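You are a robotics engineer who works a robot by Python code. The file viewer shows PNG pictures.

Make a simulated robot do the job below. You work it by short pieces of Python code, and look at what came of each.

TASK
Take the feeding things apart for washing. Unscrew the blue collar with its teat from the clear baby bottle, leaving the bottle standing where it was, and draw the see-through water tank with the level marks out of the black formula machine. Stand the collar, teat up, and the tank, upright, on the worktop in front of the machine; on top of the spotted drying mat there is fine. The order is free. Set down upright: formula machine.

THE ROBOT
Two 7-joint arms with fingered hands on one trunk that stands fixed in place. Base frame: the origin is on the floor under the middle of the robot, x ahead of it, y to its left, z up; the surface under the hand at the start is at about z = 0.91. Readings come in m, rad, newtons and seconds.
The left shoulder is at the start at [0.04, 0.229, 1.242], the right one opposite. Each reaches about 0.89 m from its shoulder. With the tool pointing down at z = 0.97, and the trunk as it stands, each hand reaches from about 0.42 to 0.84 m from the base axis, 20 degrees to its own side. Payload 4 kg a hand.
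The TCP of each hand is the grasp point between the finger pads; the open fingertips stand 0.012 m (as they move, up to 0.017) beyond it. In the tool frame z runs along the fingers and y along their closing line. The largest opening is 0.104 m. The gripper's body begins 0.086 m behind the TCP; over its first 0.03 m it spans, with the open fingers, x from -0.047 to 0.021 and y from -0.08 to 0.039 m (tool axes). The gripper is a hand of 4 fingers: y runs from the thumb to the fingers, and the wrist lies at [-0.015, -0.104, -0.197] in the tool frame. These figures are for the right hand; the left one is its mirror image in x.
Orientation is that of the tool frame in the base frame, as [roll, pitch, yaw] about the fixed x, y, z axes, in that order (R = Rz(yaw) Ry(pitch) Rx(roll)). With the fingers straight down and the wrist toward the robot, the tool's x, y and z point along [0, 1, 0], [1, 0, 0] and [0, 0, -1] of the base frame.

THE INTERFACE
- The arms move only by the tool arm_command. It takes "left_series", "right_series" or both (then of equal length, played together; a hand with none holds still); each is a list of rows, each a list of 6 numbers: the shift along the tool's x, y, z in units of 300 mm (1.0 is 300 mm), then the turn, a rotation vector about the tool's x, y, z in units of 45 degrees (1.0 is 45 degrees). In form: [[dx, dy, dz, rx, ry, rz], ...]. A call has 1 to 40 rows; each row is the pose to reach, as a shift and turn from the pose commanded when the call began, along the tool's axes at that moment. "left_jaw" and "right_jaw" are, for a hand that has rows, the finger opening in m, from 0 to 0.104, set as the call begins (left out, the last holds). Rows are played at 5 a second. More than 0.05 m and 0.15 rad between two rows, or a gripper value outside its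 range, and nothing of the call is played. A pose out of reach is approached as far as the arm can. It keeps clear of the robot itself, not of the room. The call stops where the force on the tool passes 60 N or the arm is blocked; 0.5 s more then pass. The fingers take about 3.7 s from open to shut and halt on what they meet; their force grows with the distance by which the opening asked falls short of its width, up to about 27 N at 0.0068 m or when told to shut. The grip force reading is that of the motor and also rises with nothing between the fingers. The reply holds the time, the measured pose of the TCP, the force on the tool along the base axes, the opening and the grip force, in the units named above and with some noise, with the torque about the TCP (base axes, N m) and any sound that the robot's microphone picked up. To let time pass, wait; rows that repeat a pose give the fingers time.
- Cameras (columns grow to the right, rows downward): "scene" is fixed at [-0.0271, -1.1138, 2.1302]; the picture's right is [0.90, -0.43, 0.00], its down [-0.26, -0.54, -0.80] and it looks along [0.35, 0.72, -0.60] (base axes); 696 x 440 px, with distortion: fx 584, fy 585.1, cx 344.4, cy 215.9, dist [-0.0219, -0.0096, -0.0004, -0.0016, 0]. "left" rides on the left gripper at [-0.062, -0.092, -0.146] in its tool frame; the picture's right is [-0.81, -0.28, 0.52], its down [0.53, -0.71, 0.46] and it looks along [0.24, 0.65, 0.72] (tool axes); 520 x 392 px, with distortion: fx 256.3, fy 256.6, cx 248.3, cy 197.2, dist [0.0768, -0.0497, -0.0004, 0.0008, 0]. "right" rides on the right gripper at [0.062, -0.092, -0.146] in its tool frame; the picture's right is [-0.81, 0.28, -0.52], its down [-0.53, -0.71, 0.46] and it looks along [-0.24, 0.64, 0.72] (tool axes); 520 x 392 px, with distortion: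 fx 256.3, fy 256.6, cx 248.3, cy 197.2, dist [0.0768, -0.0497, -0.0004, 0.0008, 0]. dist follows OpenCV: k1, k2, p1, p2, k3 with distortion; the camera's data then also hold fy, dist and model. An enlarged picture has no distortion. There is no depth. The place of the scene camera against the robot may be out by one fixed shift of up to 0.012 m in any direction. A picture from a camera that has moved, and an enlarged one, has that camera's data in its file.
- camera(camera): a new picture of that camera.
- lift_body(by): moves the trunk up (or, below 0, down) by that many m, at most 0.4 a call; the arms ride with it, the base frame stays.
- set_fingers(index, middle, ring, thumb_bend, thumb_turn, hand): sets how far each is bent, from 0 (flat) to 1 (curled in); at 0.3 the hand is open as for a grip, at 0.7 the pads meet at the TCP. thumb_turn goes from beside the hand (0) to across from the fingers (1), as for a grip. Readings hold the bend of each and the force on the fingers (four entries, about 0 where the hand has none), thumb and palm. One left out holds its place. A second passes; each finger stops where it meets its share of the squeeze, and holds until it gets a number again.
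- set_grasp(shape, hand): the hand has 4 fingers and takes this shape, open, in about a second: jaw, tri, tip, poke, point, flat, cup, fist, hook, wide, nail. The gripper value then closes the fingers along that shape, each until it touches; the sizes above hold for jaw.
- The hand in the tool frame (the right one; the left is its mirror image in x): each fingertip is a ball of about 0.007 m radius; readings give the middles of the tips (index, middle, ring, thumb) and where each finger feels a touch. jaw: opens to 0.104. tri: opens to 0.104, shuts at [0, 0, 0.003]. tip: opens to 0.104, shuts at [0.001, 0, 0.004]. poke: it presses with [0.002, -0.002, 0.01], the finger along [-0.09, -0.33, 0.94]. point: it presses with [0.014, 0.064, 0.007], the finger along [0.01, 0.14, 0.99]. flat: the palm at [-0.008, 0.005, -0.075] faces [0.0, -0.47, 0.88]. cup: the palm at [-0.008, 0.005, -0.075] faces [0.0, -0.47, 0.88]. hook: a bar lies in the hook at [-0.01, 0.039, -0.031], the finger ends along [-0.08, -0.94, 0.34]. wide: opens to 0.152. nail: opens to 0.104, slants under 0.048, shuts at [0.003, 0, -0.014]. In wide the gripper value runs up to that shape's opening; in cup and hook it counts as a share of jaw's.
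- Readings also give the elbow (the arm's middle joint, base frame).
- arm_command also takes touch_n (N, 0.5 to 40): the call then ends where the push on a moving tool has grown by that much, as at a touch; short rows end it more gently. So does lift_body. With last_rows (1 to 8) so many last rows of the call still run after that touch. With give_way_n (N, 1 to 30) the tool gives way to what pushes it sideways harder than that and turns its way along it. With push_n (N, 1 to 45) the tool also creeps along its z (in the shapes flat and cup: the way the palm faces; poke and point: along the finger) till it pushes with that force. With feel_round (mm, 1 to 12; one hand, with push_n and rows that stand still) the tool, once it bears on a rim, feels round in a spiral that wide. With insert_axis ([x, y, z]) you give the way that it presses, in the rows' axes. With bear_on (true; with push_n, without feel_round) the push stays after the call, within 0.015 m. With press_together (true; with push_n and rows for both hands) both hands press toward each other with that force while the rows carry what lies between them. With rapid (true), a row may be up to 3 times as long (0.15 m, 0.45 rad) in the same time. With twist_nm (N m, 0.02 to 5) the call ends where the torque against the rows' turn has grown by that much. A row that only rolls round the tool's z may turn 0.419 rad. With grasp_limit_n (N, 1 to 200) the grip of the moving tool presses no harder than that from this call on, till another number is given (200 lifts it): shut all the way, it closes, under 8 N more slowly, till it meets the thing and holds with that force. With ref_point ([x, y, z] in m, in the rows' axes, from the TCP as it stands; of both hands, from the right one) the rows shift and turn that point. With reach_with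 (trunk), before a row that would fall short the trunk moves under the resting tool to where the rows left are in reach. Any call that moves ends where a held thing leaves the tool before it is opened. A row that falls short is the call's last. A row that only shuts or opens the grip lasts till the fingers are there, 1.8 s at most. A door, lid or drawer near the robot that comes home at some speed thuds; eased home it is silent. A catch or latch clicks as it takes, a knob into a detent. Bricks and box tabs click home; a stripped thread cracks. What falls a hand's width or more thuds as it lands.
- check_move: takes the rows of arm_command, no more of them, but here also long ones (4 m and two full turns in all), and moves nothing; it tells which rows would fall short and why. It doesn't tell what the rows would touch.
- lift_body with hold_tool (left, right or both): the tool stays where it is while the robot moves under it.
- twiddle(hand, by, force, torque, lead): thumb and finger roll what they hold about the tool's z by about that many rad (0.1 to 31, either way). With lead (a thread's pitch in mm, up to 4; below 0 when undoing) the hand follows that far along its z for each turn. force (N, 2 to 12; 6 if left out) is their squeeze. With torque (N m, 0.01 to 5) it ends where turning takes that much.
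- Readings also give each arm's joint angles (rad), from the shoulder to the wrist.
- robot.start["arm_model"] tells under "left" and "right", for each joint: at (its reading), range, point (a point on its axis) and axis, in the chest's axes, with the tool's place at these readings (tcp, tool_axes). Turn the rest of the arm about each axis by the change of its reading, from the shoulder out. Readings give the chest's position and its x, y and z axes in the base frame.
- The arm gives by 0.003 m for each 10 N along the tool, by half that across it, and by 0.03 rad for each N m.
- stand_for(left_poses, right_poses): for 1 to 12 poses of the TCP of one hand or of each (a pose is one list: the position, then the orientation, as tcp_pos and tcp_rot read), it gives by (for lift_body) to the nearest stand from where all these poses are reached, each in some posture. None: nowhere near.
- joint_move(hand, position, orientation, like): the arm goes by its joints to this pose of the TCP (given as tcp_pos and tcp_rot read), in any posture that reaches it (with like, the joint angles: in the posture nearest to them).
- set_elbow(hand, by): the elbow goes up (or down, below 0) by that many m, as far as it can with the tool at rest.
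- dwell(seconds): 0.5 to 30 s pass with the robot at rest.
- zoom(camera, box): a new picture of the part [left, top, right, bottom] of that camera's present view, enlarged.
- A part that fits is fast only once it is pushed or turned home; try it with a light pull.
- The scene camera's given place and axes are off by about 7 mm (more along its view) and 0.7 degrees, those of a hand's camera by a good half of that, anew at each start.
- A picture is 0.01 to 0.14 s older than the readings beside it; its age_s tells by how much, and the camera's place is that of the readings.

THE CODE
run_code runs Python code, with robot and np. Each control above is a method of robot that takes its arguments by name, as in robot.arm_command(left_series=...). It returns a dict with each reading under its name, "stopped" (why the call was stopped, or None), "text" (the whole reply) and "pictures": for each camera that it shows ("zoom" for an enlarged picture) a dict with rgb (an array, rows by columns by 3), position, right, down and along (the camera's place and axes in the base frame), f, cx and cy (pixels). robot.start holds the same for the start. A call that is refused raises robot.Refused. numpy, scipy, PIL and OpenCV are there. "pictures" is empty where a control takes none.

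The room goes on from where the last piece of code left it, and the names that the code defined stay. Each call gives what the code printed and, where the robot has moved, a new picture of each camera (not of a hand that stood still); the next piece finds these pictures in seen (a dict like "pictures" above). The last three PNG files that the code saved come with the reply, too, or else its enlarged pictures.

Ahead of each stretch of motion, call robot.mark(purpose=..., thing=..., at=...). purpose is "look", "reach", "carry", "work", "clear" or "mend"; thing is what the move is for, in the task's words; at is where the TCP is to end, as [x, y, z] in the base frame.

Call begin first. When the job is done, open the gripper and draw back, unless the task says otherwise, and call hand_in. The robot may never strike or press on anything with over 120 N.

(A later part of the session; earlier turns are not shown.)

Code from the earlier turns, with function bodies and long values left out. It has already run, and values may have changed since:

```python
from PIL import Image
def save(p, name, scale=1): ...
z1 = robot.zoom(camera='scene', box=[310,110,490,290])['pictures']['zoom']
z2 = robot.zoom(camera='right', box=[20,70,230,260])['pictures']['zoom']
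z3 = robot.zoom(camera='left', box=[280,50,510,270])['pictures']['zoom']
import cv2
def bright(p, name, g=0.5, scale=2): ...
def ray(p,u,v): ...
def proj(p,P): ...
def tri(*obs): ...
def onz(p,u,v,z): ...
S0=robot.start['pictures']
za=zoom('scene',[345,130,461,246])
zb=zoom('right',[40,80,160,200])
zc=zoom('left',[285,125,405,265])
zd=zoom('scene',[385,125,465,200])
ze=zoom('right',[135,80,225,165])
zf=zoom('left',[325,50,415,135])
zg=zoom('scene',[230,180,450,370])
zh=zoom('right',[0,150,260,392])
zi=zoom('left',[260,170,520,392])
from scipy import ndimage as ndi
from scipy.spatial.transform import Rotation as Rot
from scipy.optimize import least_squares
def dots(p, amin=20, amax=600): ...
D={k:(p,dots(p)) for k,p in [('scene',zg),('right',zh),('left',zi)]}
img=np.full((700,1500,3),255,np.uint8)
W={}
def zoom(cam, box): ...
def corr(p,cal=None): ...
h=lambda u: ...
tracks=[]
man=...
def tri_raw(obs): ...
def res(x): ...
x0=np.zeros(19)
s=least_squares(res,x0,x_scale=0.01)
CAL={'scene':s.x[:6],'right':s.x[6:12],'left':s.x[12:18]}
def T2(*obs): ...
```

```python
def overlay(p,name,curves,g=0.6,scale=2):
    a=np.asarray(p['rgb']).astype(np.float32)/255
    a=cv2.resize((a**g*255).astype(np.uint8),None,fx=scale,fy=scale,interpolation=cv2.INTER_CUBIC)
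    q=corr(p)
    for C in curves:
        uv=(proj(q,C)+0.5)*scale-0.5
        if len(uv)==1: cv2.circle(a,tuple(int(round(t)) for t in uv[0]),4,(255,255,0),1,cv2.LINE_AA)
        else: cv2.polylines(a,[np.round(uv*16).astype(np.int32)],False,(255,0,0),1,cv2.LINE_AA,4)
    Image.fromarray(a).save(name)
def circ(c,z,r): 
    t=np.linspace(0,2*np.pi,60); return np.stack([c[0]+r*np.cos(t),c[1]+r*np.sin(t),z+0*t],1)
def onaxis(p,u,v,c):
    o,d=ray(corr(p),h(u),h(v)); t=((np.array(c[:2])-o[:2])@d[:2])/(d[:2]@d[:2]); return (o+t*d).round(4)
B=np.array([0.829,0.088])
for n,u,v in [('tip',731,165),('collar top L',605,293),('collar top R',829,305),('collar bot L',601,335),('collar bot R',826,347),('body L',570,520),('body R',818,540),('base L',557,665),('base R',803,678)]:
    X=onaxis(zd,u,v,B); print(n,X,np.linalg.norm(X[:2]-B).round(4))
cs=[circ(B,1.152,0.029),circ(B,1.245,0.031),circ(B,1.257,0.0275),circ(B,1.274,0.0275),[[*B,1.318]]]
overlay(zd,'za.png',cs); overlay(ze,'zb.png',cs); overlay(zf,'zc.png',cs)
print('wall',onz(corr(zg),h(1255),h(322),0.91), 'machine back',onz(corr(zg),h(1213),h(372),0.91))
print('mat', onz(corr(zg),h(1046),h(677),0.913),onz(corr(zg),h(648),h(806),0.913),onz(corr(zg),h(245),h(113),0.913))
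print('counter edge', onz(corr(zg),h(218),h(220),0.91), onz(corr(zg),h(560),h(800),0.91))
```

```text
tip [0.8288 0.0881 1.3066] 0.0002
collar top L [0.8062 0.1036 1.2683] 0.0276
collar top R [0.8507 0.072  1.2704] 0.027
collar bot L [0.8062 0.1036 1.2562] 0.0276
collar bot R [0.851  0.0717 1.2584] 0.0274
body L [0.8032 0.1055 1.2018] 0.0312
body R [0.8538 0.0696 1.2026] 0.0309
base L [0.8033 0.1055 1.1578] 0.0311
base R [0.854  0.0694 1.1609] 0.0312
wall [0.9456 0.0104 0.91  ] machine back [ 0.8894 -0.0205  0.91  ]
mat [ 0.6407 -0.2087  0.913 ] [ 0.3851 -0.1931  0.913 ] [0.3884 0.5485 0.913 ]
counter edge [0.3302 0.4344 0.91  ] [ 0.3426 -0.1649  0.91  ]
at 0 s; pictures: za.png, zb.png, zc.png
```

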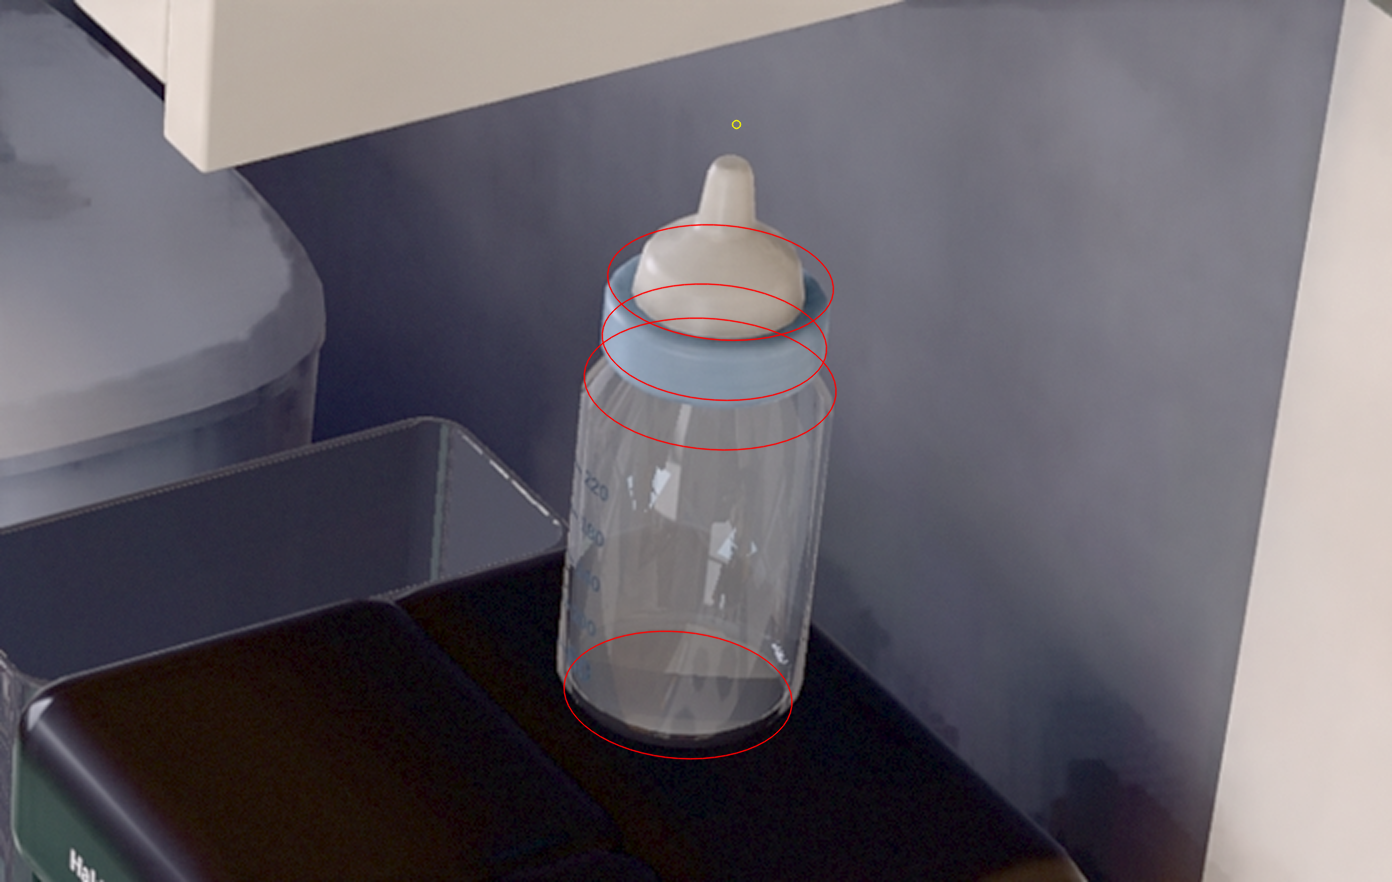

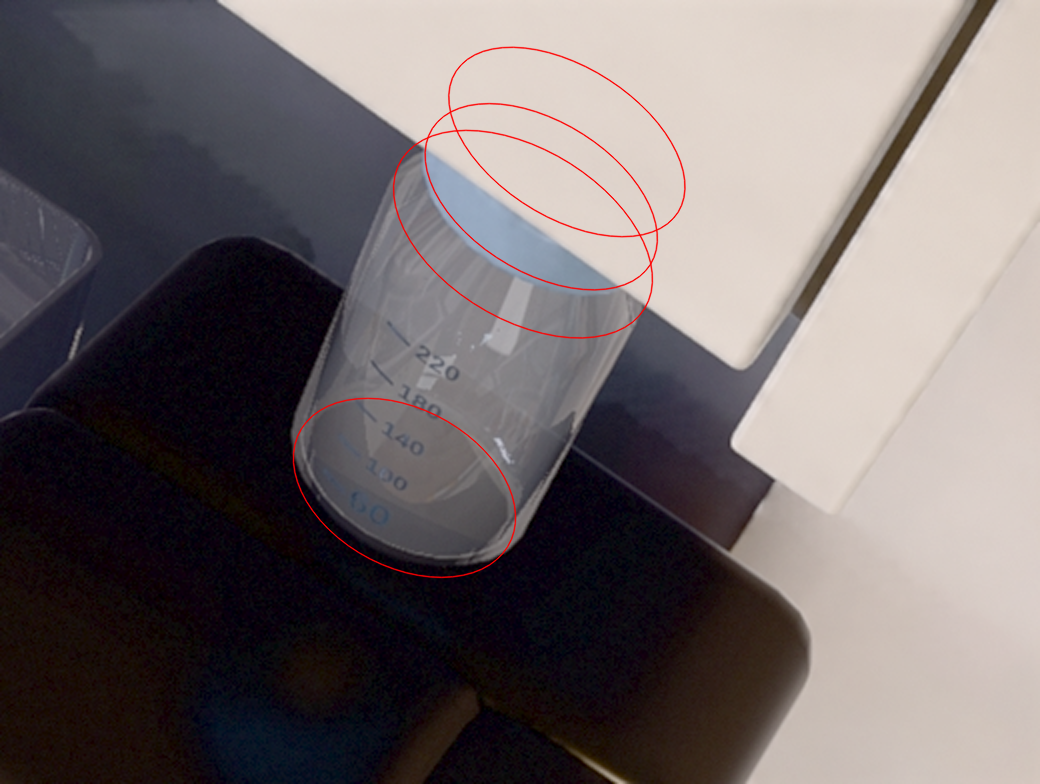

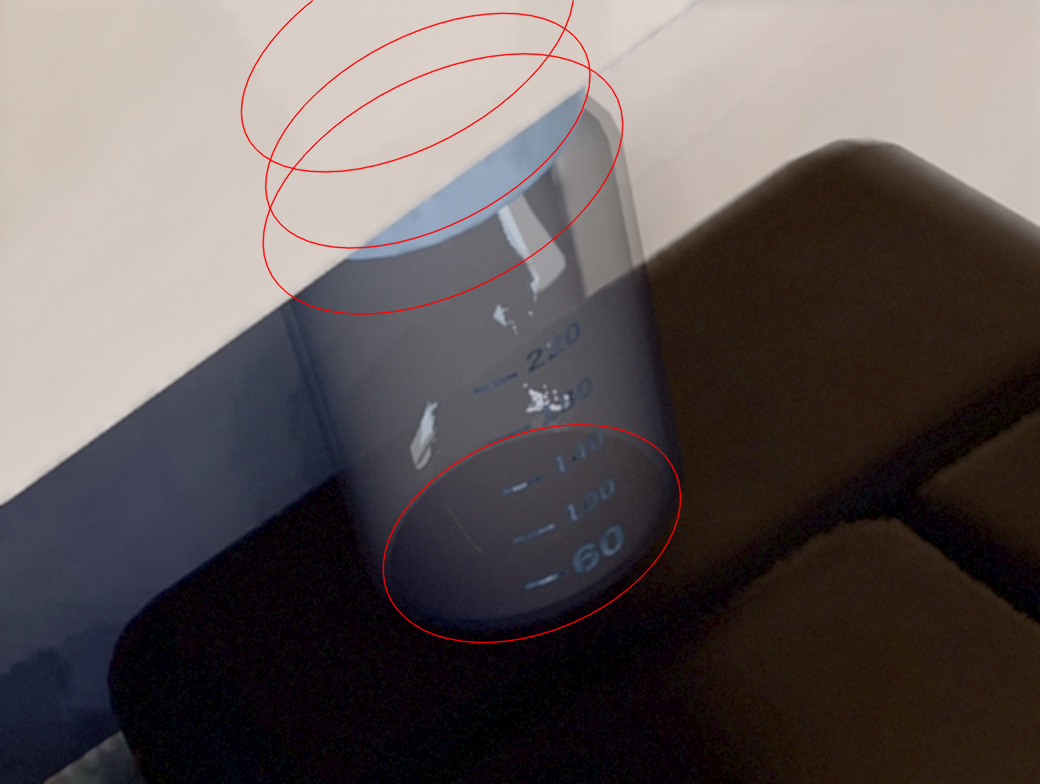

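```python
B=np.array([0.8285,0.088])
AM=robot.start['arm_model']
def fk(side,q,chest_p,chest_R):
    m=AM[side]; R=np.eye(3); t=np.zeros(3); pts=[]; axs=[]
    for i in range(7):
        p=np.array(m['point'][i]); a=np.array(m['axis'][i]); a=a/np.linalg.norm(a)
        pts.append(R@p+t); axs.append(R@a)
        Ri=Rot.from_rotvec(a*(q[i]-m['at'][i])).as_matrix()
        t=R@(p-Ri@p)+t; R=R@Ri
    tcp=R@np.array(m['tcp'])+t; Rt=R@np.array(m['tool_axes']).T
    return chest_R@tcp+chest_p, chest_R@Rt, np.array(pts)@chest_R.T+chest_p, np.array(axs)@chest_R.T
st=robot.start
CP=np.array(st['chest position']); CR=np.array(st['chest axes']).T
for s_ in ('left','right'):
    for RR in (CR,CR.T):
        p,R,pts,axs=fk(s_,st[s_+'_joint angles'],CP,RR); print(s_,p.round(4),st[s_+'_tcp_pos'],pts[3].round(4),st[s_+'_elbow'], R.round(3).tolist())
    p,R,pts,axs=fk(s_,st[s_+'_joint angles'],CP,CR)
    print(((pts-p)@R).round(4),(axs@R).round(3))
zj=zoom('scene',[190,0,400,190]); 
cs=[]
for s_ in ('left','right'):
    p,R,pts,axs=fk(s_,st[s_+'_joint angles'],CP,CR); cs+=[np.vstack([pts,p])]+[[x] for x in pts]+[[S0[s_]['position']]]
    Rm=Rot.from_euler('xyz',st[s_+'_tcp_rot']).as_matrix()
    cs+=[[np.array(st[s_+'_tcp_pos'])+Rm@np.array(f)] for f in st[s_+'_fingertips']]
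overlay(zj,'za.png',cs,g=0.8)
zk=zoom('scene',[255,30,385,150]); overlay(zk,'zb.png',cs,g=0.7)
```

```text
left [0.519  0.3088 1.4314] [0.5392, 0.3087, 1.4239] [0.2785 0.446  1.3679] [0.2798, 0.4454, 1.3667] [[-0.0, 1.0, 0.011], [1.0, -0.0, 0.003], [0.003, 0.011, -1.0]]
left [0.5136 0.309  1.445 ] [0.5392, 0.3087, 1.4239] [0.2748 0.4461 1.375 ] [0.2798, 0.4454, 1.3667] [[-0.001, 0.999, 0.038], [1.0, 0.0, 0.003], [0.003, 0.038, -0.999]]
[[-0.1513 -0.481   0.183 ]
 [-0.0803 -0.4811  0.1832]
 [-0.0098 -0.4115  0.1536]
 [ 0.137  -0.2412  0.0613]
 [ 0.1139 -0.1846 -0.0246]
 [ 0.0151 -0.1045 -0.1973]
 [ 0.015  -0.0713 -0.1534]] [[-1.    -0.    -0.003]
 [ 0.003 -0.393 -0.919]
 [-0.682 -0.673  0.286]
 [-0.441  0.691  0.573]
 [ 0.461 -0.374  0.805]
 [-0.862 -0.405  0.305]
 [ 0.    -0.602 -0.799]]
right [ 0.4297 -0.0587  1.4958] [0.4504, -0.0579, 1.4888] [ 0.2288 -0.3212  1.5173] [0.229, -0.3216, 1.5181] [[0.002, 1.0, 0.015], [1.0, -0.002, -0.001], [-0.001, 0.015, -1.0]]
right [ 0.4227 -0.0586  1.507 ] [0.4504, -0.0579, 1.4888] [ 0.2214 -0.3211  1.523 ] [0.229, -0.3216, 1.5181] [[0.002, 0.999, 0.042], [1.0, -0.002, -0.001], [-0.001, 0.042, -0.999]]
[[-0.0999 -0.3934  0.2471]
 [-0.1709 -0.3932  0.2472]
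 [-0.207  -0.3365  0.1687]
 [-0.2629 -0.1999 -0.0244]
 [-0.1948 -0.1589 -0.0936]
 [-0.015  -0.1044 -0.1973]
 [-0.015  -0.0714 -0.1533]] [[-1.     0.002  0.001]
 [ 0.002  0.811  0.585]
 [-0.35   0.549 -0.759]
 [-0.074 -0.824 -0.562]
 [ 0.838  0.254 -0.483]
 [ 0.507 -0.688  0.519]
 [ 0.     0.602  0.799]]
at 0 s; pictures: za.png, zb.png
```

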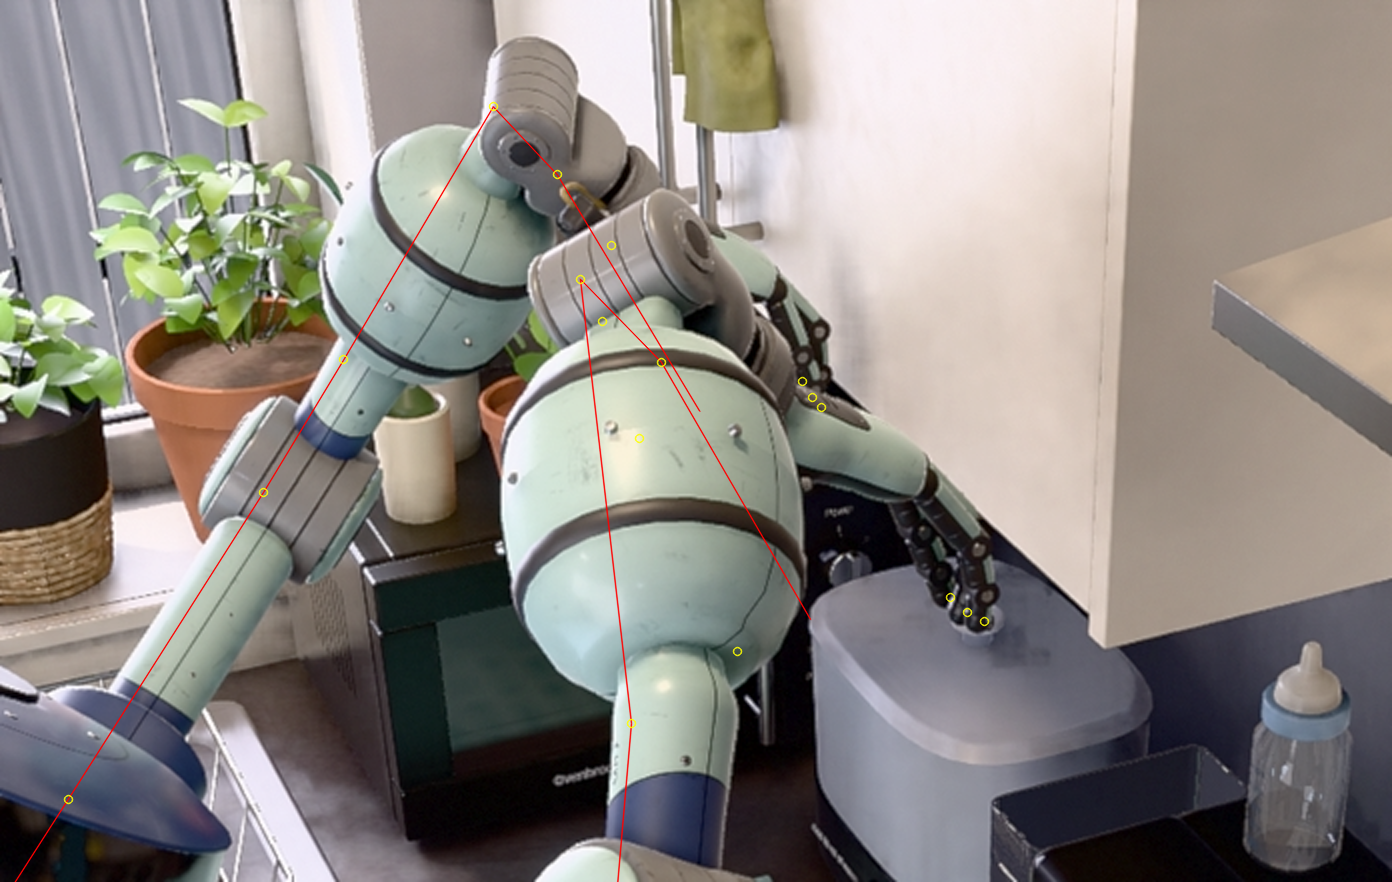

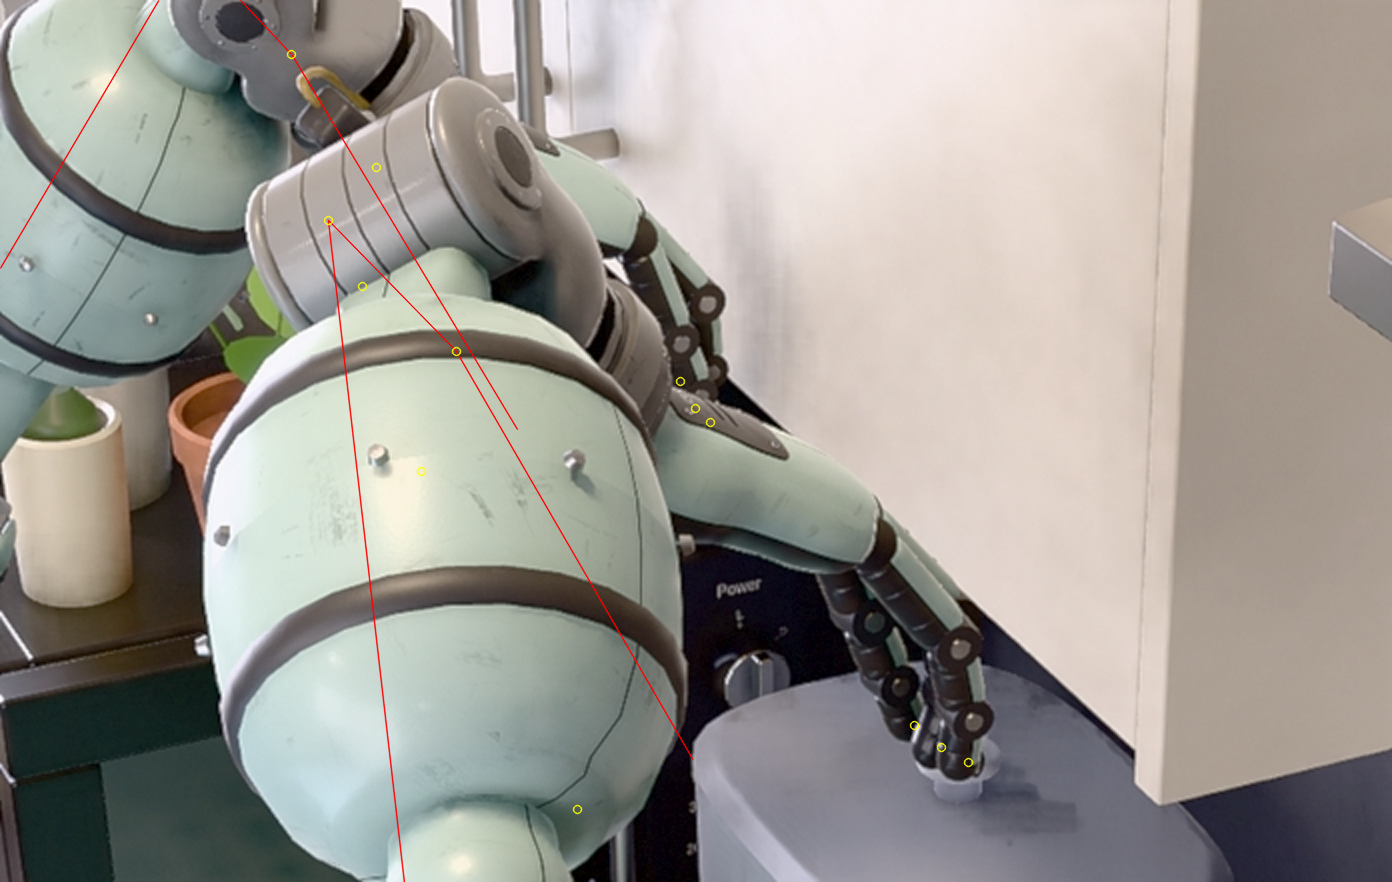

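```python
print('inner surface back-left',T2((zb,520,297),(zc,352,330)))
print('water line FL',T2((zb,227,535),(zc,522,600),(za,351,582)))
print('partition top',T2((zb,468,520),(zc,686,386)))
print('head highlight',T2((zb,505,472),(zc,704,317),(za,440,422)))
print('ster knob front',T2((zh,148,32),(zi,325,333),(zg,694,120)))
print('ster lid knob',T2((za,336,20),(zi,2,172)))
def line(a,b): return np.linspace(a,b,10)
def rect(x0,x1,y0,y1,z): return np.array([[x0,y0,z],[x1,y0,z],[x1,y1,z],[x0,y1,z],[x0,y0,z]])
cs=[rect(0.695,0.865,0.187,0.262,1.13),rect(0.695,0.865,0.187,0.262,0.93),rect(0.69,0.885,-0.02,0.17,1.14),rect(0.68,0.93,0.33,0.6,1.12)]
zl=zoom('left',[200,50,500,300]); overlay(zl,'za.png',cs,g=0.42)
zm=zoom('right',[0,10,220,250]); overlay(zm,'zb.png',cs,g=0.45)
overlay(zc,'zc.png',cs,g=0.33)
```

```text
inner surface back-left (array([0.859 , 0.2578, 0.9972]), [0.001, 0.001])
water line FL (array([0.6984, 0.2597, 0.9964]), [0.0002, 0.0012, 0.001])
partition top (array([0.6906, 0.1747, 1.1004]), [0.0003, 0.0003])
head highlight (array([0.6857, 0.164 , 1.1425]), [0.0002, 0.0003, 0.0002])
ster knob front (array([0.673 , 0.3477, 0.9479]), [0.0006, 0.0003, 0.0007])
ster lid knob (array([0.7847, 0.4509, 1.156 ]), [0.0006, 0.0006])
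at 0 s; pictures: za.png, zb.png, zc.png
```

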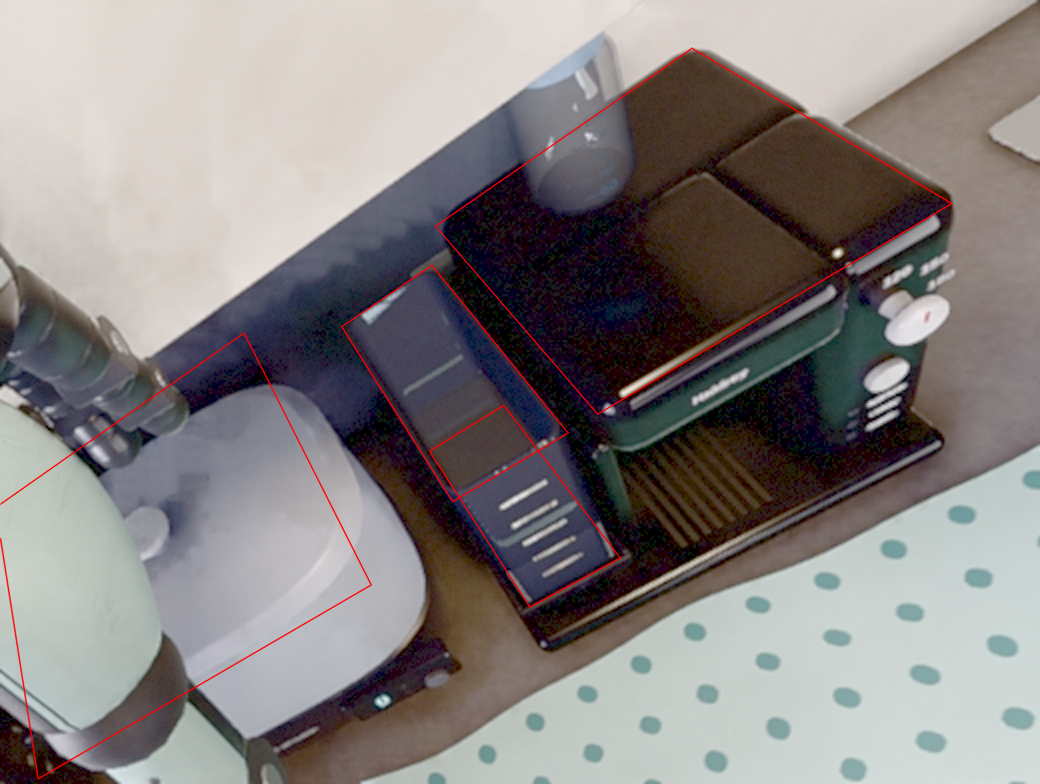

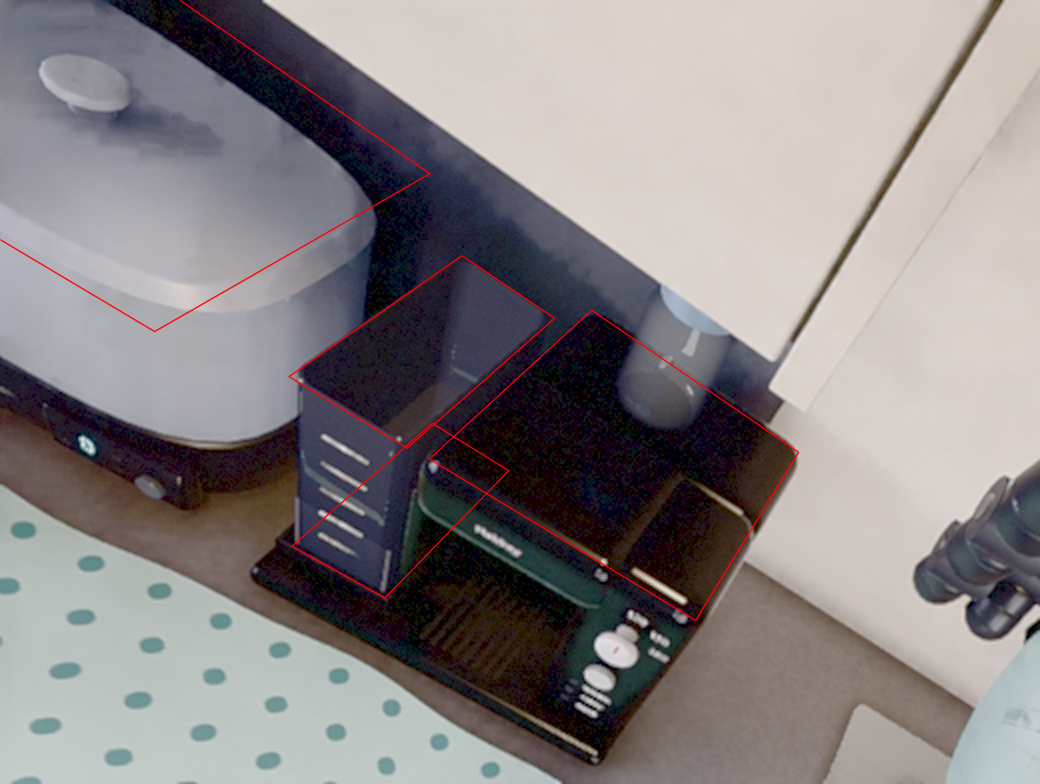

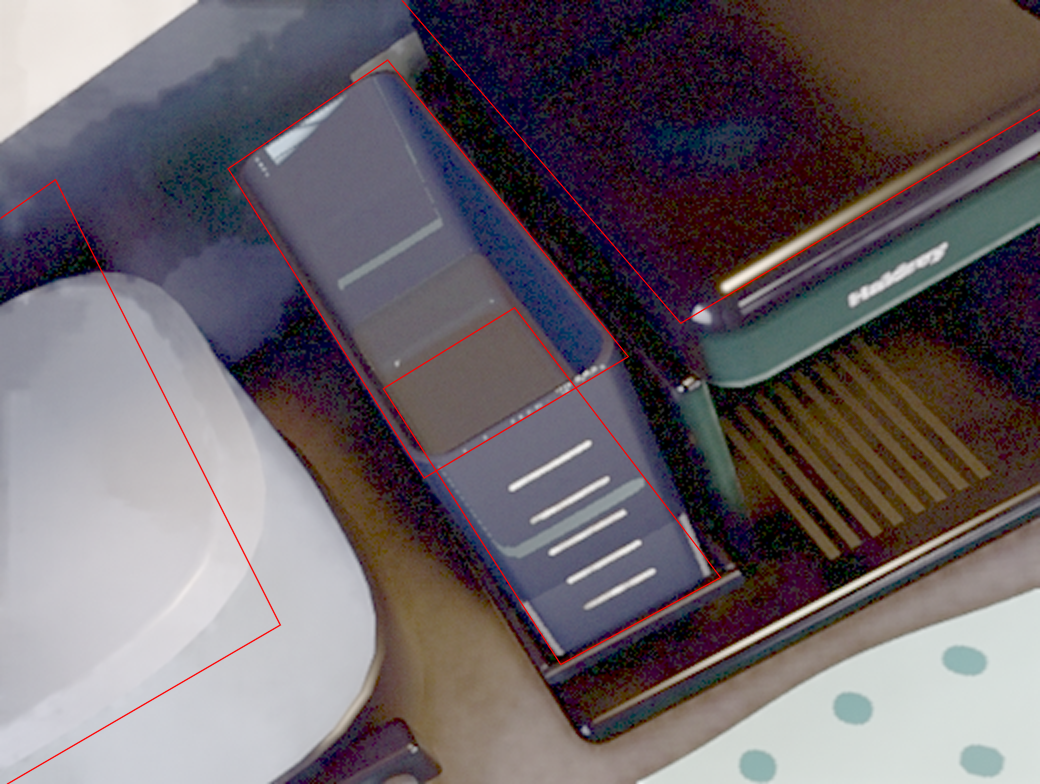

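```python
from scipy.spatial.transform import Slerp, RotationSpline
from scipy.interpolate import CubicSpline, PchipInterpolator
d2r=np.pi/180
def Rx(a): return Rot.from_euler('x',a,degrees=True).as_matrix()
def Ry(a): return Rot.from_euler('y',a,degrees=True).as_matrix()
def Rz(a): return Rot.from_euler('z',a,degrees=True).as_matrix()
def Rside(side,psi,pitch,roll=0):
    if side=='left': R0=np.array([[0,0,-1],[0,1,0],[1,0,0]],float).T; r=roll
    else: R0=np.array([[0,0,1],[0,-1,0],[1,0,0]],float).T; r=-roll
    return Rz(psi)@Ry(pitch)@Rx(r)@R0
def meas(r,side): return np.array(r[side+'_tcp_pos']), Rot.from_euler('xyz',r[side+'_tcp_rot']).as_matrix()
CMD={s_:meas(st,s_) for s_ in ('left','right')}
def rows(side,poses):
    p0,R0=CMD[side]
    return [list(map(float,np.r_[R0.T@(p-p0)/0.3, Rot.from_matrix(R0.T@R).as_rotvec()/(np.pi/4)])) for p,R in poses]
def at(R,c,P): return (np.array(P)-R@np.array(c),R)
cL=np.array([0.0055,0,0.008]); cR=np.array([0,0,0.005])
def Lpose(psi,z=1.263,pitch=14,roll=10): return at(Rside('left',psi,pitch,roll),cL,[*B,z])
def Rpose(psi,z=1.205,pitch=8): return at(Rside('right',psi,pitch),cR,[*B,z])
def p6(P): return list(map(float,np.r_[P[0],Rot.from_matrix(P[1]).as_euler('xyz')]))
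for psi in (50,60,65,70,75,80):
    print('R',psi,robot.stand_for(right_poses=[p6(Rpose(psi))])['text'][:200])
for psi in (-90,-85,-80,-75,-70,-40,-10,0,10):
    print('L',psi,robot.stand_for(left_poses=[p6(Lpose(psi))])['text'][:200])
S=corr(S0['scene'])
for z in (1.5,1.55,1.6): print('hood corner',onz(S,407,70,z),onz(S,470,117,z))
print('hob corner',onz(S,485,304,0.915))
```

```text
R 50 by: 0.0
R 60 by: 0.0
R 65 by: None
R 70 by: None
R 75 by: None
R 80 by: None
L -90 by: None
L -85 by: None
L -80 by: None
L -75 by: None
L -70 by: 0.0
L -40 by: 0.0
L -10 by: 0.0
L 0 by: None
L 10 by: None
hood corner [0.7797 0.1473 1.5   ] [ 0.7742 -0.1469  1.5   ]
hood corner [0.7167 0.0487 1.55  ] [ 0.7116 -0.2225  1.55  ]
hood corner [ 0.6537 -0.05    1.6   ] [ 0.649  -0.2981  1.6   ]
hob corner [ 0.8653 -0.2262  0.915 ]
at 0 s; pictures: scene
```

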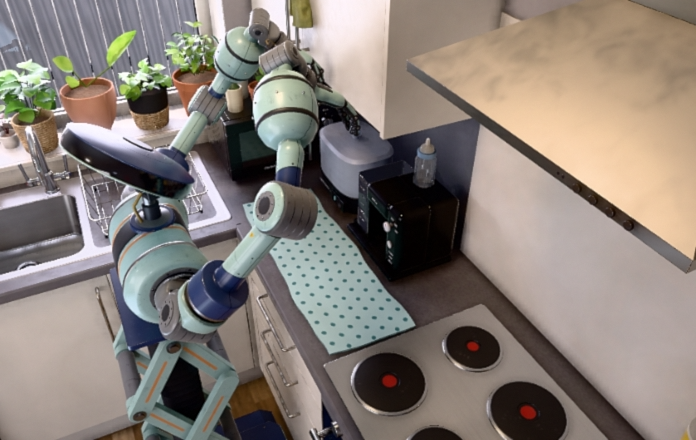

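```python
def chk(L=None,R=None):
    kw={}
    if L: kw['left_series']=rows('left',L)
    if R: kw['right_series']=rows('right',R)
    try: return robot.check_move(**kw)['text']
    except robot.Refused as e: return 'REFUSED '+str(e)
Rm=(np.array([0.58,-0.08,1.29]),Rside('right',55,35))
Lm=(np.array([0.60,0.27,1.27]),Rside('left',-65,30))
print(chk(R=[Rm]+[Rpose(p) for p in (55,60,63,66,69,72,75)]))
print(chk(L=[Lm]+[Lpose(p) for p in (-65,-70,-73,-76,-79,-82)]))
print(chk(L=[Lm]+[Lpose(p) for p in (-65,-50,-35,-20,-10,-5,0,5)]))
Ls=[Lm]+[Lpose(p) for p in (-65,-50,-40,-30,-25,-20,-15,-10,-5)]
print(chk(L=Ls,R=[Rm]+[Rpose(60)]*(len(Ls)-1)))
```

```text
right hand would fall short: row 2, 3, 4 (row 2: joint 5 at its end (1 is at the shoulder); short by 0.039 m and 0.052 rad; another posture of the arm reaches the last pose; with reach_with the robot looks for a place from which the rows are in reach)
right fingertips at the last pose, as now bent (base frame): [[0.882, 0.071, 1.212], [0.883, 0.069, 1.195], [0.881, 0.063, 1.179], [0.769, 0.099, 1.206]]
every row is in reach
left fingertips at the last pose, as now bent (base frame): [[0.881, 0.097, 1.284], [0.884, 0.101, 1.267], [0.887, 0.109, 1.252], [0.766, 0.088, 1.258]]
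every row is in reach
left fingertips at the last pose, as now bent (base frame): [[0.821, 0.145, 1.284], [0.818, 0.148, 1.268], [0.81, 0.152, 1.252], [0.824, 0.03, 1.258]]
right hand would fall short: row 2 (row 2: joint 5 at its end (1 is at the shoulder); short by 0.004 m and 0.017 rad; another posture of the arm reaches the last pose; with reach_with the robot looks for a place from which the rows are in reach)
left fingertips at the last pose, as now bent (base frame): [[0.831, 0.144, 1.284], [0.828, 0.149, 1.268], [0.821, 0.153, 1.253], [0.814, 0.031, 1.258]]
right fingertips at the last pose, as now bent (base frame): [[0.876, 0.057, 1.212], [0.876, 0.055, 1.195], [0.873, 0.05, 1.179], [0.774, 0.114, 1.206]]
at 0 s; pictures: scene
```

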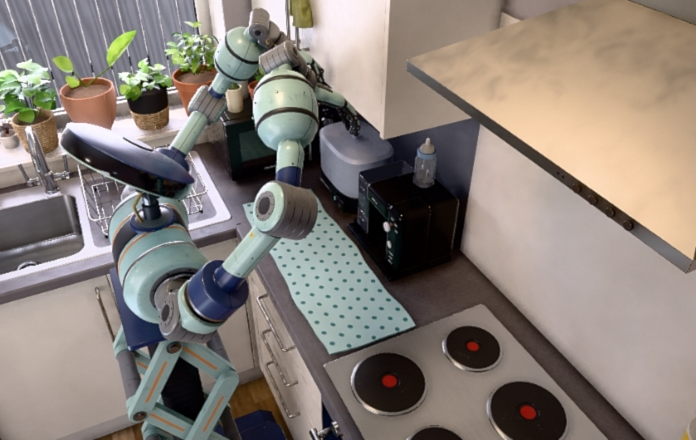

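```python
SAG=Ry(0.0138/d2r)
CPw=SAG@CP; CRw=SAG@CR
def FK(side,q): return fk(side,q,CPw,CRw)
for s_ in ('left','right'): print(FK(s_,st[s_+'_joint angles'])[0].round(4),st[s_+'_tcp_pos'])
def ik(side,P,q0,iters=100,wmid=0.0):
    q=np.array(q0,float); lim=np.array(AM[side]['range'])
    for it in range(iters):
        p,R,pts,axs=FK(side,q)
        e=np.r_[P[0]-p,0.25*Rot.from_matrix(P[1]@R.T).as_rotvec()]
        if np.linalg.norm(e)<1e-4: break
        J=np.vstack([np.cross(axs,p-pts).T,0.25*axs.T])
        for k in range(2):
            dq=J.T@np.linalg.solve(J@J.T+1e-4*np.eye(6),e)
            bad=((q<=lim[:,0]+1e-6)&(dq<0))|((q>=lim[:,1]-1e-6)&(dq>0))
            if not bad.any(): break
            J[:,bad]=0
        m=np.abs(dq).max()
        if m>0.15: dq*=0.15/m
        q=np.clip(q+dq,lim[:,0],lim[:,1])
    return q,np.linalg.norm(e)
def spheres(side,q):
    p,R,pts,axs=FK(side,q); sx=1 if side=='right' else -1
    E=pts[3]; Wp=pts[5]; u=(Wp-E)/np.linalg.norm(Wp-E)
    T=lambda x,y,z: p+R@np.array([sx*x,y,z])
    return {'elbow':(E,0.07),'bulb':(Wp-0.105*u,0.066),'bulb2':(Wp-0.14*u,0.064),'wristA':(Wp+0.022*axs[5],0.038),'wristB':(Wp-0.022*axs[5],0.038),
      'j7':(pts[6],0.036),'cam':(T(0.062,-0.092,-0.146),0.022),'heel':(T(-0.015,-0.045,-0.12),0.032),'palm':(T(-0.012,-0.015,-0.1),0.032),
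      'knI':(T(0.012,0.025,-0.08),0.013),'knR':(T(-0.034,0.02,-0.08),0.013),'th1':(T(0.005,-0.045,-0.07),0.019),'th2':(T(0,-0.055,-0.03),0.012),'th3':(T(0,-0.055,0.002),0.009),
      'tipI':(T(0.006,0.058,0.003),0.009),'tipR':(T(-0.028,0.06,0),0.009)}
BOX={'cab':([0.625,-0.003,1.40],[1,1.2,2.2]),'mach':([0.66,-0.022,0.9],[0.89,0.172,1.154]),'ster':([0.67,0.32,0.9],[0.9,0.6,1.14]),'tank':([0.695,0.187,0.9],[0.865,0.262,1.13]),'wall':([0.94,-2,0],[1.2,2,3]),'top':([0.33,-2,0],[1,2,0.913]),'hood':([0.45,-0.9,1.66],[1,-0.18,2])}
def boxd(X,b): 
    return np.linalg.norm(np.maximum(np.maximum(np.array(b[0])-X,X-np.array(b[1])),0))
def envclear(side,q,skip=()):
    return min((round(boxd(X,b)-r,3),n,k) for n,(X,r) in spheres(side,q).items() for k,b in BOX.items() if k not in skip)
def armclear(ql,qr):
    a=spheres('left',ql); b=spheres('right',qr)
    return min((round(np.linalg.norm(X-Y)-r-s,3),n,m) for n,(X,r) in a.items() for m,(Y,s) in b.items())
def path(keys,n,ts=None,ease=True):
    P=np.array([k[0] for k in keys]); Rs=Rot.from_matrix(np.array([k[1] for k in keys]))
    if ts is None:
        d=[np.hypot(np.linalg.norm(P[i+1]-P[i]),0.2*(Rs[i].inv()*Rs[i+1]).magnitude())+1e-6 for i in range(len(keys)-1)]
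        ts=np.r_[0,np.cumsum(d)]
    ts=np.array(ts,float)/ts[-1]
    u=np.arange(1,n+1)/n
    if ease: u=0.35*u+0.65*(u*u*(3-2*u))
    u=np.clip(u,0,1)
    pp=PchipInterpolator(ts,P)(u)
    rv=np.array([(Rs[0].inv()*r).as_rotvec() for r in Rs])
    rr=(Rs[0]*Rot.from_rotvec(PchipInterpolator(ts,rv)(u))).as_matrix()
    return list(zip(pp,rr))
def follow(side,poses,q0):
    out=[];q=q0
    for P in poses:
        q,e=ik(side,P,q); out.append((q,e))
    return out
def back(P,d,up=0): return (P[0]-d*P[1][:,2]+np.array([0,0,up]),P[1])
Rg=Rpose(72); Rpre=back(Rg,0.07)
Lg=Lpose(-80); Lpre=(Lg[0]+np.array([-0.03,0.06,0.005]),Lg[1])
pr=path([CMD['right'],(np.array([0.60,-0.08,1.31]),Rside('right',78,35)),Rpre],20)+path([Rpre,Rg],4)
pl=path([CMD['left'],(np.array([0.58,0.26,1.29]),Rside('left',-84,35,6)),Lpre],20)+path([Lpre,Lg],4)
fr=follow('right',pr,st['right_joint angles']); fl=follow('left',pl,st['left_joint angles'])
np.set_printoptions(suppress=True,linewidth=200,legacy='1.25')
for (a,ea),(b,eb) in zip(fl,fr): print(a.round(2),round(ea,3),envclear('left',a),'|',b.round(2),round(eb,3),envclear('right',b),armclear(a,b))
q=fl[-1][0]
for psi in range(-80,1,5):
    q,e=ik('left',Lpose(psi),q); print(psi,q.round(2),round(e,3),envclear('left',q),armclear(q,fr[-1][0]),FK('left',q)[2][3].round(3))
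```

```text
[0.5387 0.3088 1.4241] [0.5392, 0.3087, 1.4239]
[ 0.4503 -0.0587  1.4898] [0.4504, -0.0579, 1.4888]
[ 1.95  0.78 -0.9   1.43  1.32 -1.97  0.57] 0.0 (0.017, 'tipR', 'cab') | [ 2.51  0.4  -1.49  1.41 -1.33  1.77 -2.05] 0.0 (0.073, 'bulb', 'hood') (0.235, 'cam', 'cam')
[ 1.89  0.82 -0.86  1.47  1.37 -1.93  0.63] 0.0 (0.016, 'tipR', 'cab') | [ 2.48  0.45 -1.48  1.47 -1.33  1.71 -1.99] 0.0 (0.069, 'wristB', 'hood') (0.254, 'cam', 'cam')
[ 1.82  0.86 -0.81  1.52  1.41 -1.86  0.69] 0.0 (0.02, 'tipI', 'cab') | [ 2.44  0.51 -1.48  1.55 -1.35  1.64 -1.92] 0.0 (0.053, 'wristB', 'hood') (0.277, 'cam', 'cam')
[ 1.73  0.91 -0.76  1.58  1.47 -1.78  0.74] 0.0 (0.028, 'tipI', 'cab') | [ 2.4   0.58 -1.48  1.63 -1.37  1.56 -1.84] 0.0 (0.042, 'wristB', 'hood') (0.304, 'cam', 'cam')
[ 1.63  0.97 -0.71  1.63  1.52 -1.67  0.8 ] 0.0 (0.04, 'tipI', 'cab') | [ 2.34  0.65 -1.48  1.7  -1.4   1.46 -1.77] 0.0 (0.043, 'wristB', 'hood') (0.332, 'cam', 'cam')
[ 1.51  1.02 -0.67  1.67  1.57 -1.54  0.84] 0.0 (0.04, 'knI', 'cab') | [ 2.28  0.71 -1.48  1.77 -1.44  1.35 -1.69] 0.0 (0.06, 'wristB', 'hood') (0.347, 'th3', 'th3')
[ 1.4   1.06 -0.62  1.71  1.62 -1.41  0.87] 0.0 (0.036, 'knI', 'cab') | [ 2.22  0.77 -1.49  1.83 -1.5   1.24 -1.62] 0.0 (0.08, 'tipI', 'cab') (0.339, 'th3', 'th3')
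[ 1.29  1.09 -0.59  1.74  1.66 -1.28  0.88] 0.0 (0.037, 'knI', 'cab') | [ 2.14  0.82 -1.51  1.87 -1.57  1.12 -1.55] 0.0 (0.083, 'tipI', 'cab') (0.329, 'th3', 'th3')
[ 1.2   1.09 -0.56  1.75  1.68 -1.17  0.89] 0.0 (0.043, 'knI', 'cab') | [ 2.07  0.85 -1.52  1.89 -1.65  0.99 -1.48] 0.0 (0.092, 'tipI', 'cab') (0.318, 'th3', 'th3')
[ 1.15  1.08 -0.55  1.75  1.69 -1.08  0.9 ] 0.0 (0.046, 'knI', 'cab') | [ 2.    0.87 -1.53  1.89 -1.73  0.87 -1.41] 0.0 (0.104, 'tipI', 'cab') (0.306, 'th3', 'th3')
[ 1.11  1.05 -0.55  1.74  1.69 -1.01  0.91] 0.0 (0.049, 'knI', 'cab') | [ 1.92  0.88 -1.55  1.87 -1.81  0.76 -1.35] 0.0 (0.117, 'tipI', 'cab') (0.293, 'th3', 'th3')
[ 1.1   1.   -0.55  1.7   1.68 -0.95  0.91] 0.0 (0.054, 'knI', 'cab') | [ 1.85  0.86 -1.55  1.82 -1.9   0.66 -1.28] 0.0 (0.125, 'tipR', 'mach') (0.275, 'th3', 'th3')
[ 1.1   0.93 -0.56  1.64  1.67 -0.9   0.89] 0.0 (0.06, 'knI', 'cab') | [ 1.78  0.82 -1.55  1.76 -2.    0.57 -1.2 ] 0.0 (0.106, 'tipR', 'mach') (0.253, 'th3', 'th3')
[ 1.11  0.86 -0.57  1.56  1.65 -0.86  0.86] 0.0 (0.058, 'cam', 'cab') | [ 1.71  0.76 -1.54  1.68 -2.11  0.49 -1.11] 0.0 (0.088, 'tipR', 'mach') (0.227, 'th3', 'th3')
[ 1.13  0.78 -0.58  1.46  1.64 -0.83  0.81] 0.0 (0.038, 'cam', 'cab') | [ 1.64  0.69 -1.51  1.59 -2.2   0.43 -1.05] 0.0 (0.07, 'tipR', 'mach') (0.201, 'th3', 'th3')
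[ 1.16  0.7  -0.59  1.36  1.64 -0.81  0.76] 0.0 (0.023, 'cam', 'cab') | [ 1.58  0.62 -1.48  1.49 -2.28  0.38 -1.01] 0.0 (0.054, 'tipR', 'mach') (0.175, 'th3', 'th3')
[ 1.19  0.62 -0.6   1.24  1.65 -0.79  0.69] 0.0 (0.019, 'cam', 'cab') | [ 1.54  0.54 -1.45  1.38 -2.32  0.33 -0.99] 0.0 (0.041, 'tipR', 'mach') (0.151, 'th3', 'th3')
[ 1.23  0.55 -0.6   1.13  1.66 -0.79  0.62] 0.0 (0.021, 'cam', 'cab') | [ 1.51  0.47 -1.44  1.27 -2.34  0.28 -0.99] 0.0 (0.033, 'tipR', 'mach') (0.13, 'th3', 'th3')
[ 1.26  0.49 -0.6   1.02  1.67 -0.78  0.55] 0.0 (0.023, 'cam', 'cab') | [ 1.5   0.41 -1.44  1.17 -2.34  0.23 -0.99] 0.0 (0.028, 'tipR', 'mach') (0.114, 'th3', 'th3')
[ 1.29  0.44 -0.59  0.94  1.68 -0.79  0.49] 0.0 (0.024, 'cam', 'cab') | [ 1.5   0.37 -1.45  1.1  -2.33  0.19 -1.  ] 0.0 (0.025, 'tipR', 'mach') (0.102, 'th3', 'th3')
[ 1.31  0.41 -0.6   0.9   1.68 -0.77  0.49] 0.0 (0.025, 'cam', 'cab') | [ 1.5   0.33 -1.46  1.05 -2.33  0.19 -1.  ] 0.0 (0.023, 'tipR', 'mach') (0.082, 'th3', 'th3')
[ 1.33  0.36 -0.61  0.85  1.67 -0.76  0.46] 0.0 (0.026, 'cam', 'cab') | [ 1.5   0.26 -1.47  0.98 -2.33  0.17 -1.  ] 0.0 (0.02, 'tipR', 'mach') (0.052, 'th3', 'th3')
[ 1.35  0.31 -0.61  0.77  1.67 -0.74  0.43] 0.0 (0.028, 'cam', 'cab') | [ 1.52  0.19 -1.5   0.88 -2.3   0.15 -1.01] 0.0 (0.017, 'tipR', 'mach') (0.037, 'th3', 'th3')
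[ 1.37  0.28 -0.61  0.72  1.67 -0.73  0.4 ] 0.0 (0.029, 'cam', 'cab') | [ 1.53  0.14 -1.53  0.82 -2.27  0.12 -1.01] 0.0 (0.015, 'tipR', 'mach') (0.032, 'th3', 'th2')
-80 [ 1.37  0.28 -0.61  0.72  1.67 -0.73  0.4 ] 0.0 (0.029, 'cam', 'cab') (0.032, 'th3', 'th2') [0.391 0.306 1.195]
-75 [ 1.33  0.33 -0.69  0.88  1.54 -0.62  0.64] 0.0 (0.029, 'cam', 'cab') (0.031, 'th3', 'th2') [0.384 0.323 1.182]
-70 [ 1.32  0.38 -0.78  1.01  1.34 -0.53  0.93] 0.0 (0.029, 'cam', 'cab') (0.03, 'th3', 'th2') [0.379 0.338 1.178]
-65 [ 1.31  0.41 -0.82  1.1   1.05 -0.51  1.25] 0.0 (0.029, 'cam', 'cab') (0.029, 'th3', 'th1') [0.376 0.345 1.174]
-60 [ 1.28  0.4  -0.79  1.18  0.77 -0.56  1.5 ] 0.0 (0.029, 'cam', 'cab') (0.027, 'th3', 'th1') [0.374 0.342 1.163]
-55 [ 1.24  0.37 -0.74  1.24  0.53 -0.64  1.67] 0.0 (0.029, 'cam', 'cab') (0.025, 'th3', 'th1') [0.374 0.333 1.151]
-50 [ 1.21  0.33 -0.7   1.28  0.35 -0.72  1.79] 0.0 (0.029, 'cam', 'cab') (0.023, 'th3', 'th1') [0.375 0.322 1.142]
-45 [ 1.19  0.29 -0.68  1.31  0.19 -0.81  1.88] 0.0 (0.029, 'cam', 'cab') (0.023, 'th3', 'th1') [0.376 0.31  1.134]
-40 [ 1.18  0.25 -0.67  1.33  0.05 -0.89  1.96] 0.0 (0.029, 'cam', 'cab') (0.023, 'th3', 'th1') [0.377 0.297 1.129]
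-35 [ 1.17  0.21 -0.67  1.33 -0.07 -0.97  2.02] 0.0 (0.029, 'cam', 'cab') (0.023, 'th3', 'th1') [0.379 0.283 1.127]
-30 [ 1.17  0.17 -0.67  1.32 -0.18 -1.05  2.08] 0.0 (0.029, 'cam', 'cab') (0.024, 'th2', 'th1') [0.381 0.268 1.127]
-25 [ 1.18  0.13 -0.68  1.3  -0.28 -1.12  2.14] 0.0 (0.029, 'cam', 'cab') (0.022, 'th2', 'th1') [0.383 0.254 1.129]
-20 [ 1.2   0.08 -0.69  1.26 -0.37 -1.2   2.19] 0.0 (0.029, 'cam', 'cab') (0.021, 'th2', 'th1') [0.385 0.238 1.133]
-15 [ 1.21  0.04 -0.71  1.2  -0.45 -1.26  2.24] 0.0 (0.029, 'cam', 'cab') (0.021, 'th2', 'th1') [0.387 0.223 1.139]
-10 [ 1.24 -0.01 -0.72  1.14 -0.52 -1.33  2.29] 0.0 (0.029, 'cam', 'cab') (0.02, 'j7', 'cam') [0.389 0.206 1.147]
-5 [ 1.27 -0.06 -0.73  1.05 -0.58 -1.38  2.34] 0.0 (0.029, 'cam', 'cab') (0.005, 'j7', 'cam') [0.39  0.189 1.158]
0 [ 1.31 -0.11 -0.74  0.94 -0.63 -1.44  2.4 ] 0.0 (0.03, 'cam', 'cab') (-0.009, 'j7', 'cam') [0.39  0.17  1.171]
at 0 s; pictures: none, as the robot has not moved
```

```python
Rpre=back(Rg,0.085,0.003)
Lpre=(Lg[0]+np.array([-0.12,0.105,0.0]),Lg[1])
pr=path([CMD['right'],(np.array([0.58,-0.08,1.31]),Rside('right',80,35)),Rpre],18)
pl=path([CMD['left'],(np.array([0.565,0.27,1.295]),Rside('left',-85,38,6)),Lpre],18)
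def steps(side,ps):
    ps=[CMD[side]]+list(ps)
    return max(np.linalg.norm(a[0]-b[0]) for a,b in zip(ps,ps[1:])), max(Rot.from_matrix(a[1].T@b[1]).magnitude() for a,b in zip(ps,ps[1:]))
print(steps('left',pl),steps('right',pr))
fr=follow('right',pr,st['right_joint angles']); fl=follow('left',pl,st['left_joint angles'])
print([envclear('left',a) for a,e in fl]); print([envclear('right',a) for a,e in fr])
print(chk(L=pl+path([Lpre,Lg],5),R=pr+path([Rpre,Rg],5)))
```

```text
(0.024738049591713197, 0.11033666143721743) (0.035024983051476125, 0.12536022611238795)
[(0.017, 'tipR', 'cab'), (0.016, 'tipR', 'cab'), (0.02, 'tipI', 'cab'), (0.027, 'tipI', 'cab'), (0.038, 'tipI', 'cab'), (0.043, 'knI', 'cab'), (0.04, 'knI', 'cab'), (0.04, 'knI', 'cab'), (0.044, 'knI', 'cab'), (0.048, 'knI', 'cab'), (0.051, 'knI', 'cab'), (0.055, 'knI', 'cab'), (0.063, 'knI', 'cab'), (0.069, 'knI', 'cab'), (0.068, 'cam', 'cab'), (0.056, 'cam', 'cab'), (0.048, 'cam', 'cab'), (0.043, 'cam', 'cab')]
[(0.074, 'bulb', 'hood'), (0.066, 'wristB', 'hood'), (0.05, 'wristB', 'hood'), (0.045, 'wristB', 'hood'), (0.058, 'wristB', 'hood'), (0.085, 'wristB', 'hood'), (0.086, 'tipI', 'cab'), (0.093, 'tipI', 'cab'), (0.106, 'tipI', 'cab'), (0.119, 'tipI', 'cab'), (0.118, 'tipR', 'mach'), (0.099, 'tipR', 'mach'), (0.081, 'tipR', 'mach'), (0.064, 'tipR', 'mach'), (0.05, 'tipR', 'mach'), (0.039, 'tipR', 'mach'), (0.033, 'tipR', 'mach'), (0.03, 'tipR', 'mach')]
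every row is in reach
left fingertips at the last pose, as now bent (base frame): [[0.88, 0.099, 1.284], [0.884, 0.103, 1.267], [0.886, 0.111, 1.252], [0.767, 0.086, 1.258]]
right fingertips at the last pose, as now bent (base frame): [[0.881, 0.068, 1.212], [0.882, 0.066, 1.195], [0.88, 0.06, 1.179], [0.769, 0.102, 1.206]]
at 0 s; pictures: scene
```

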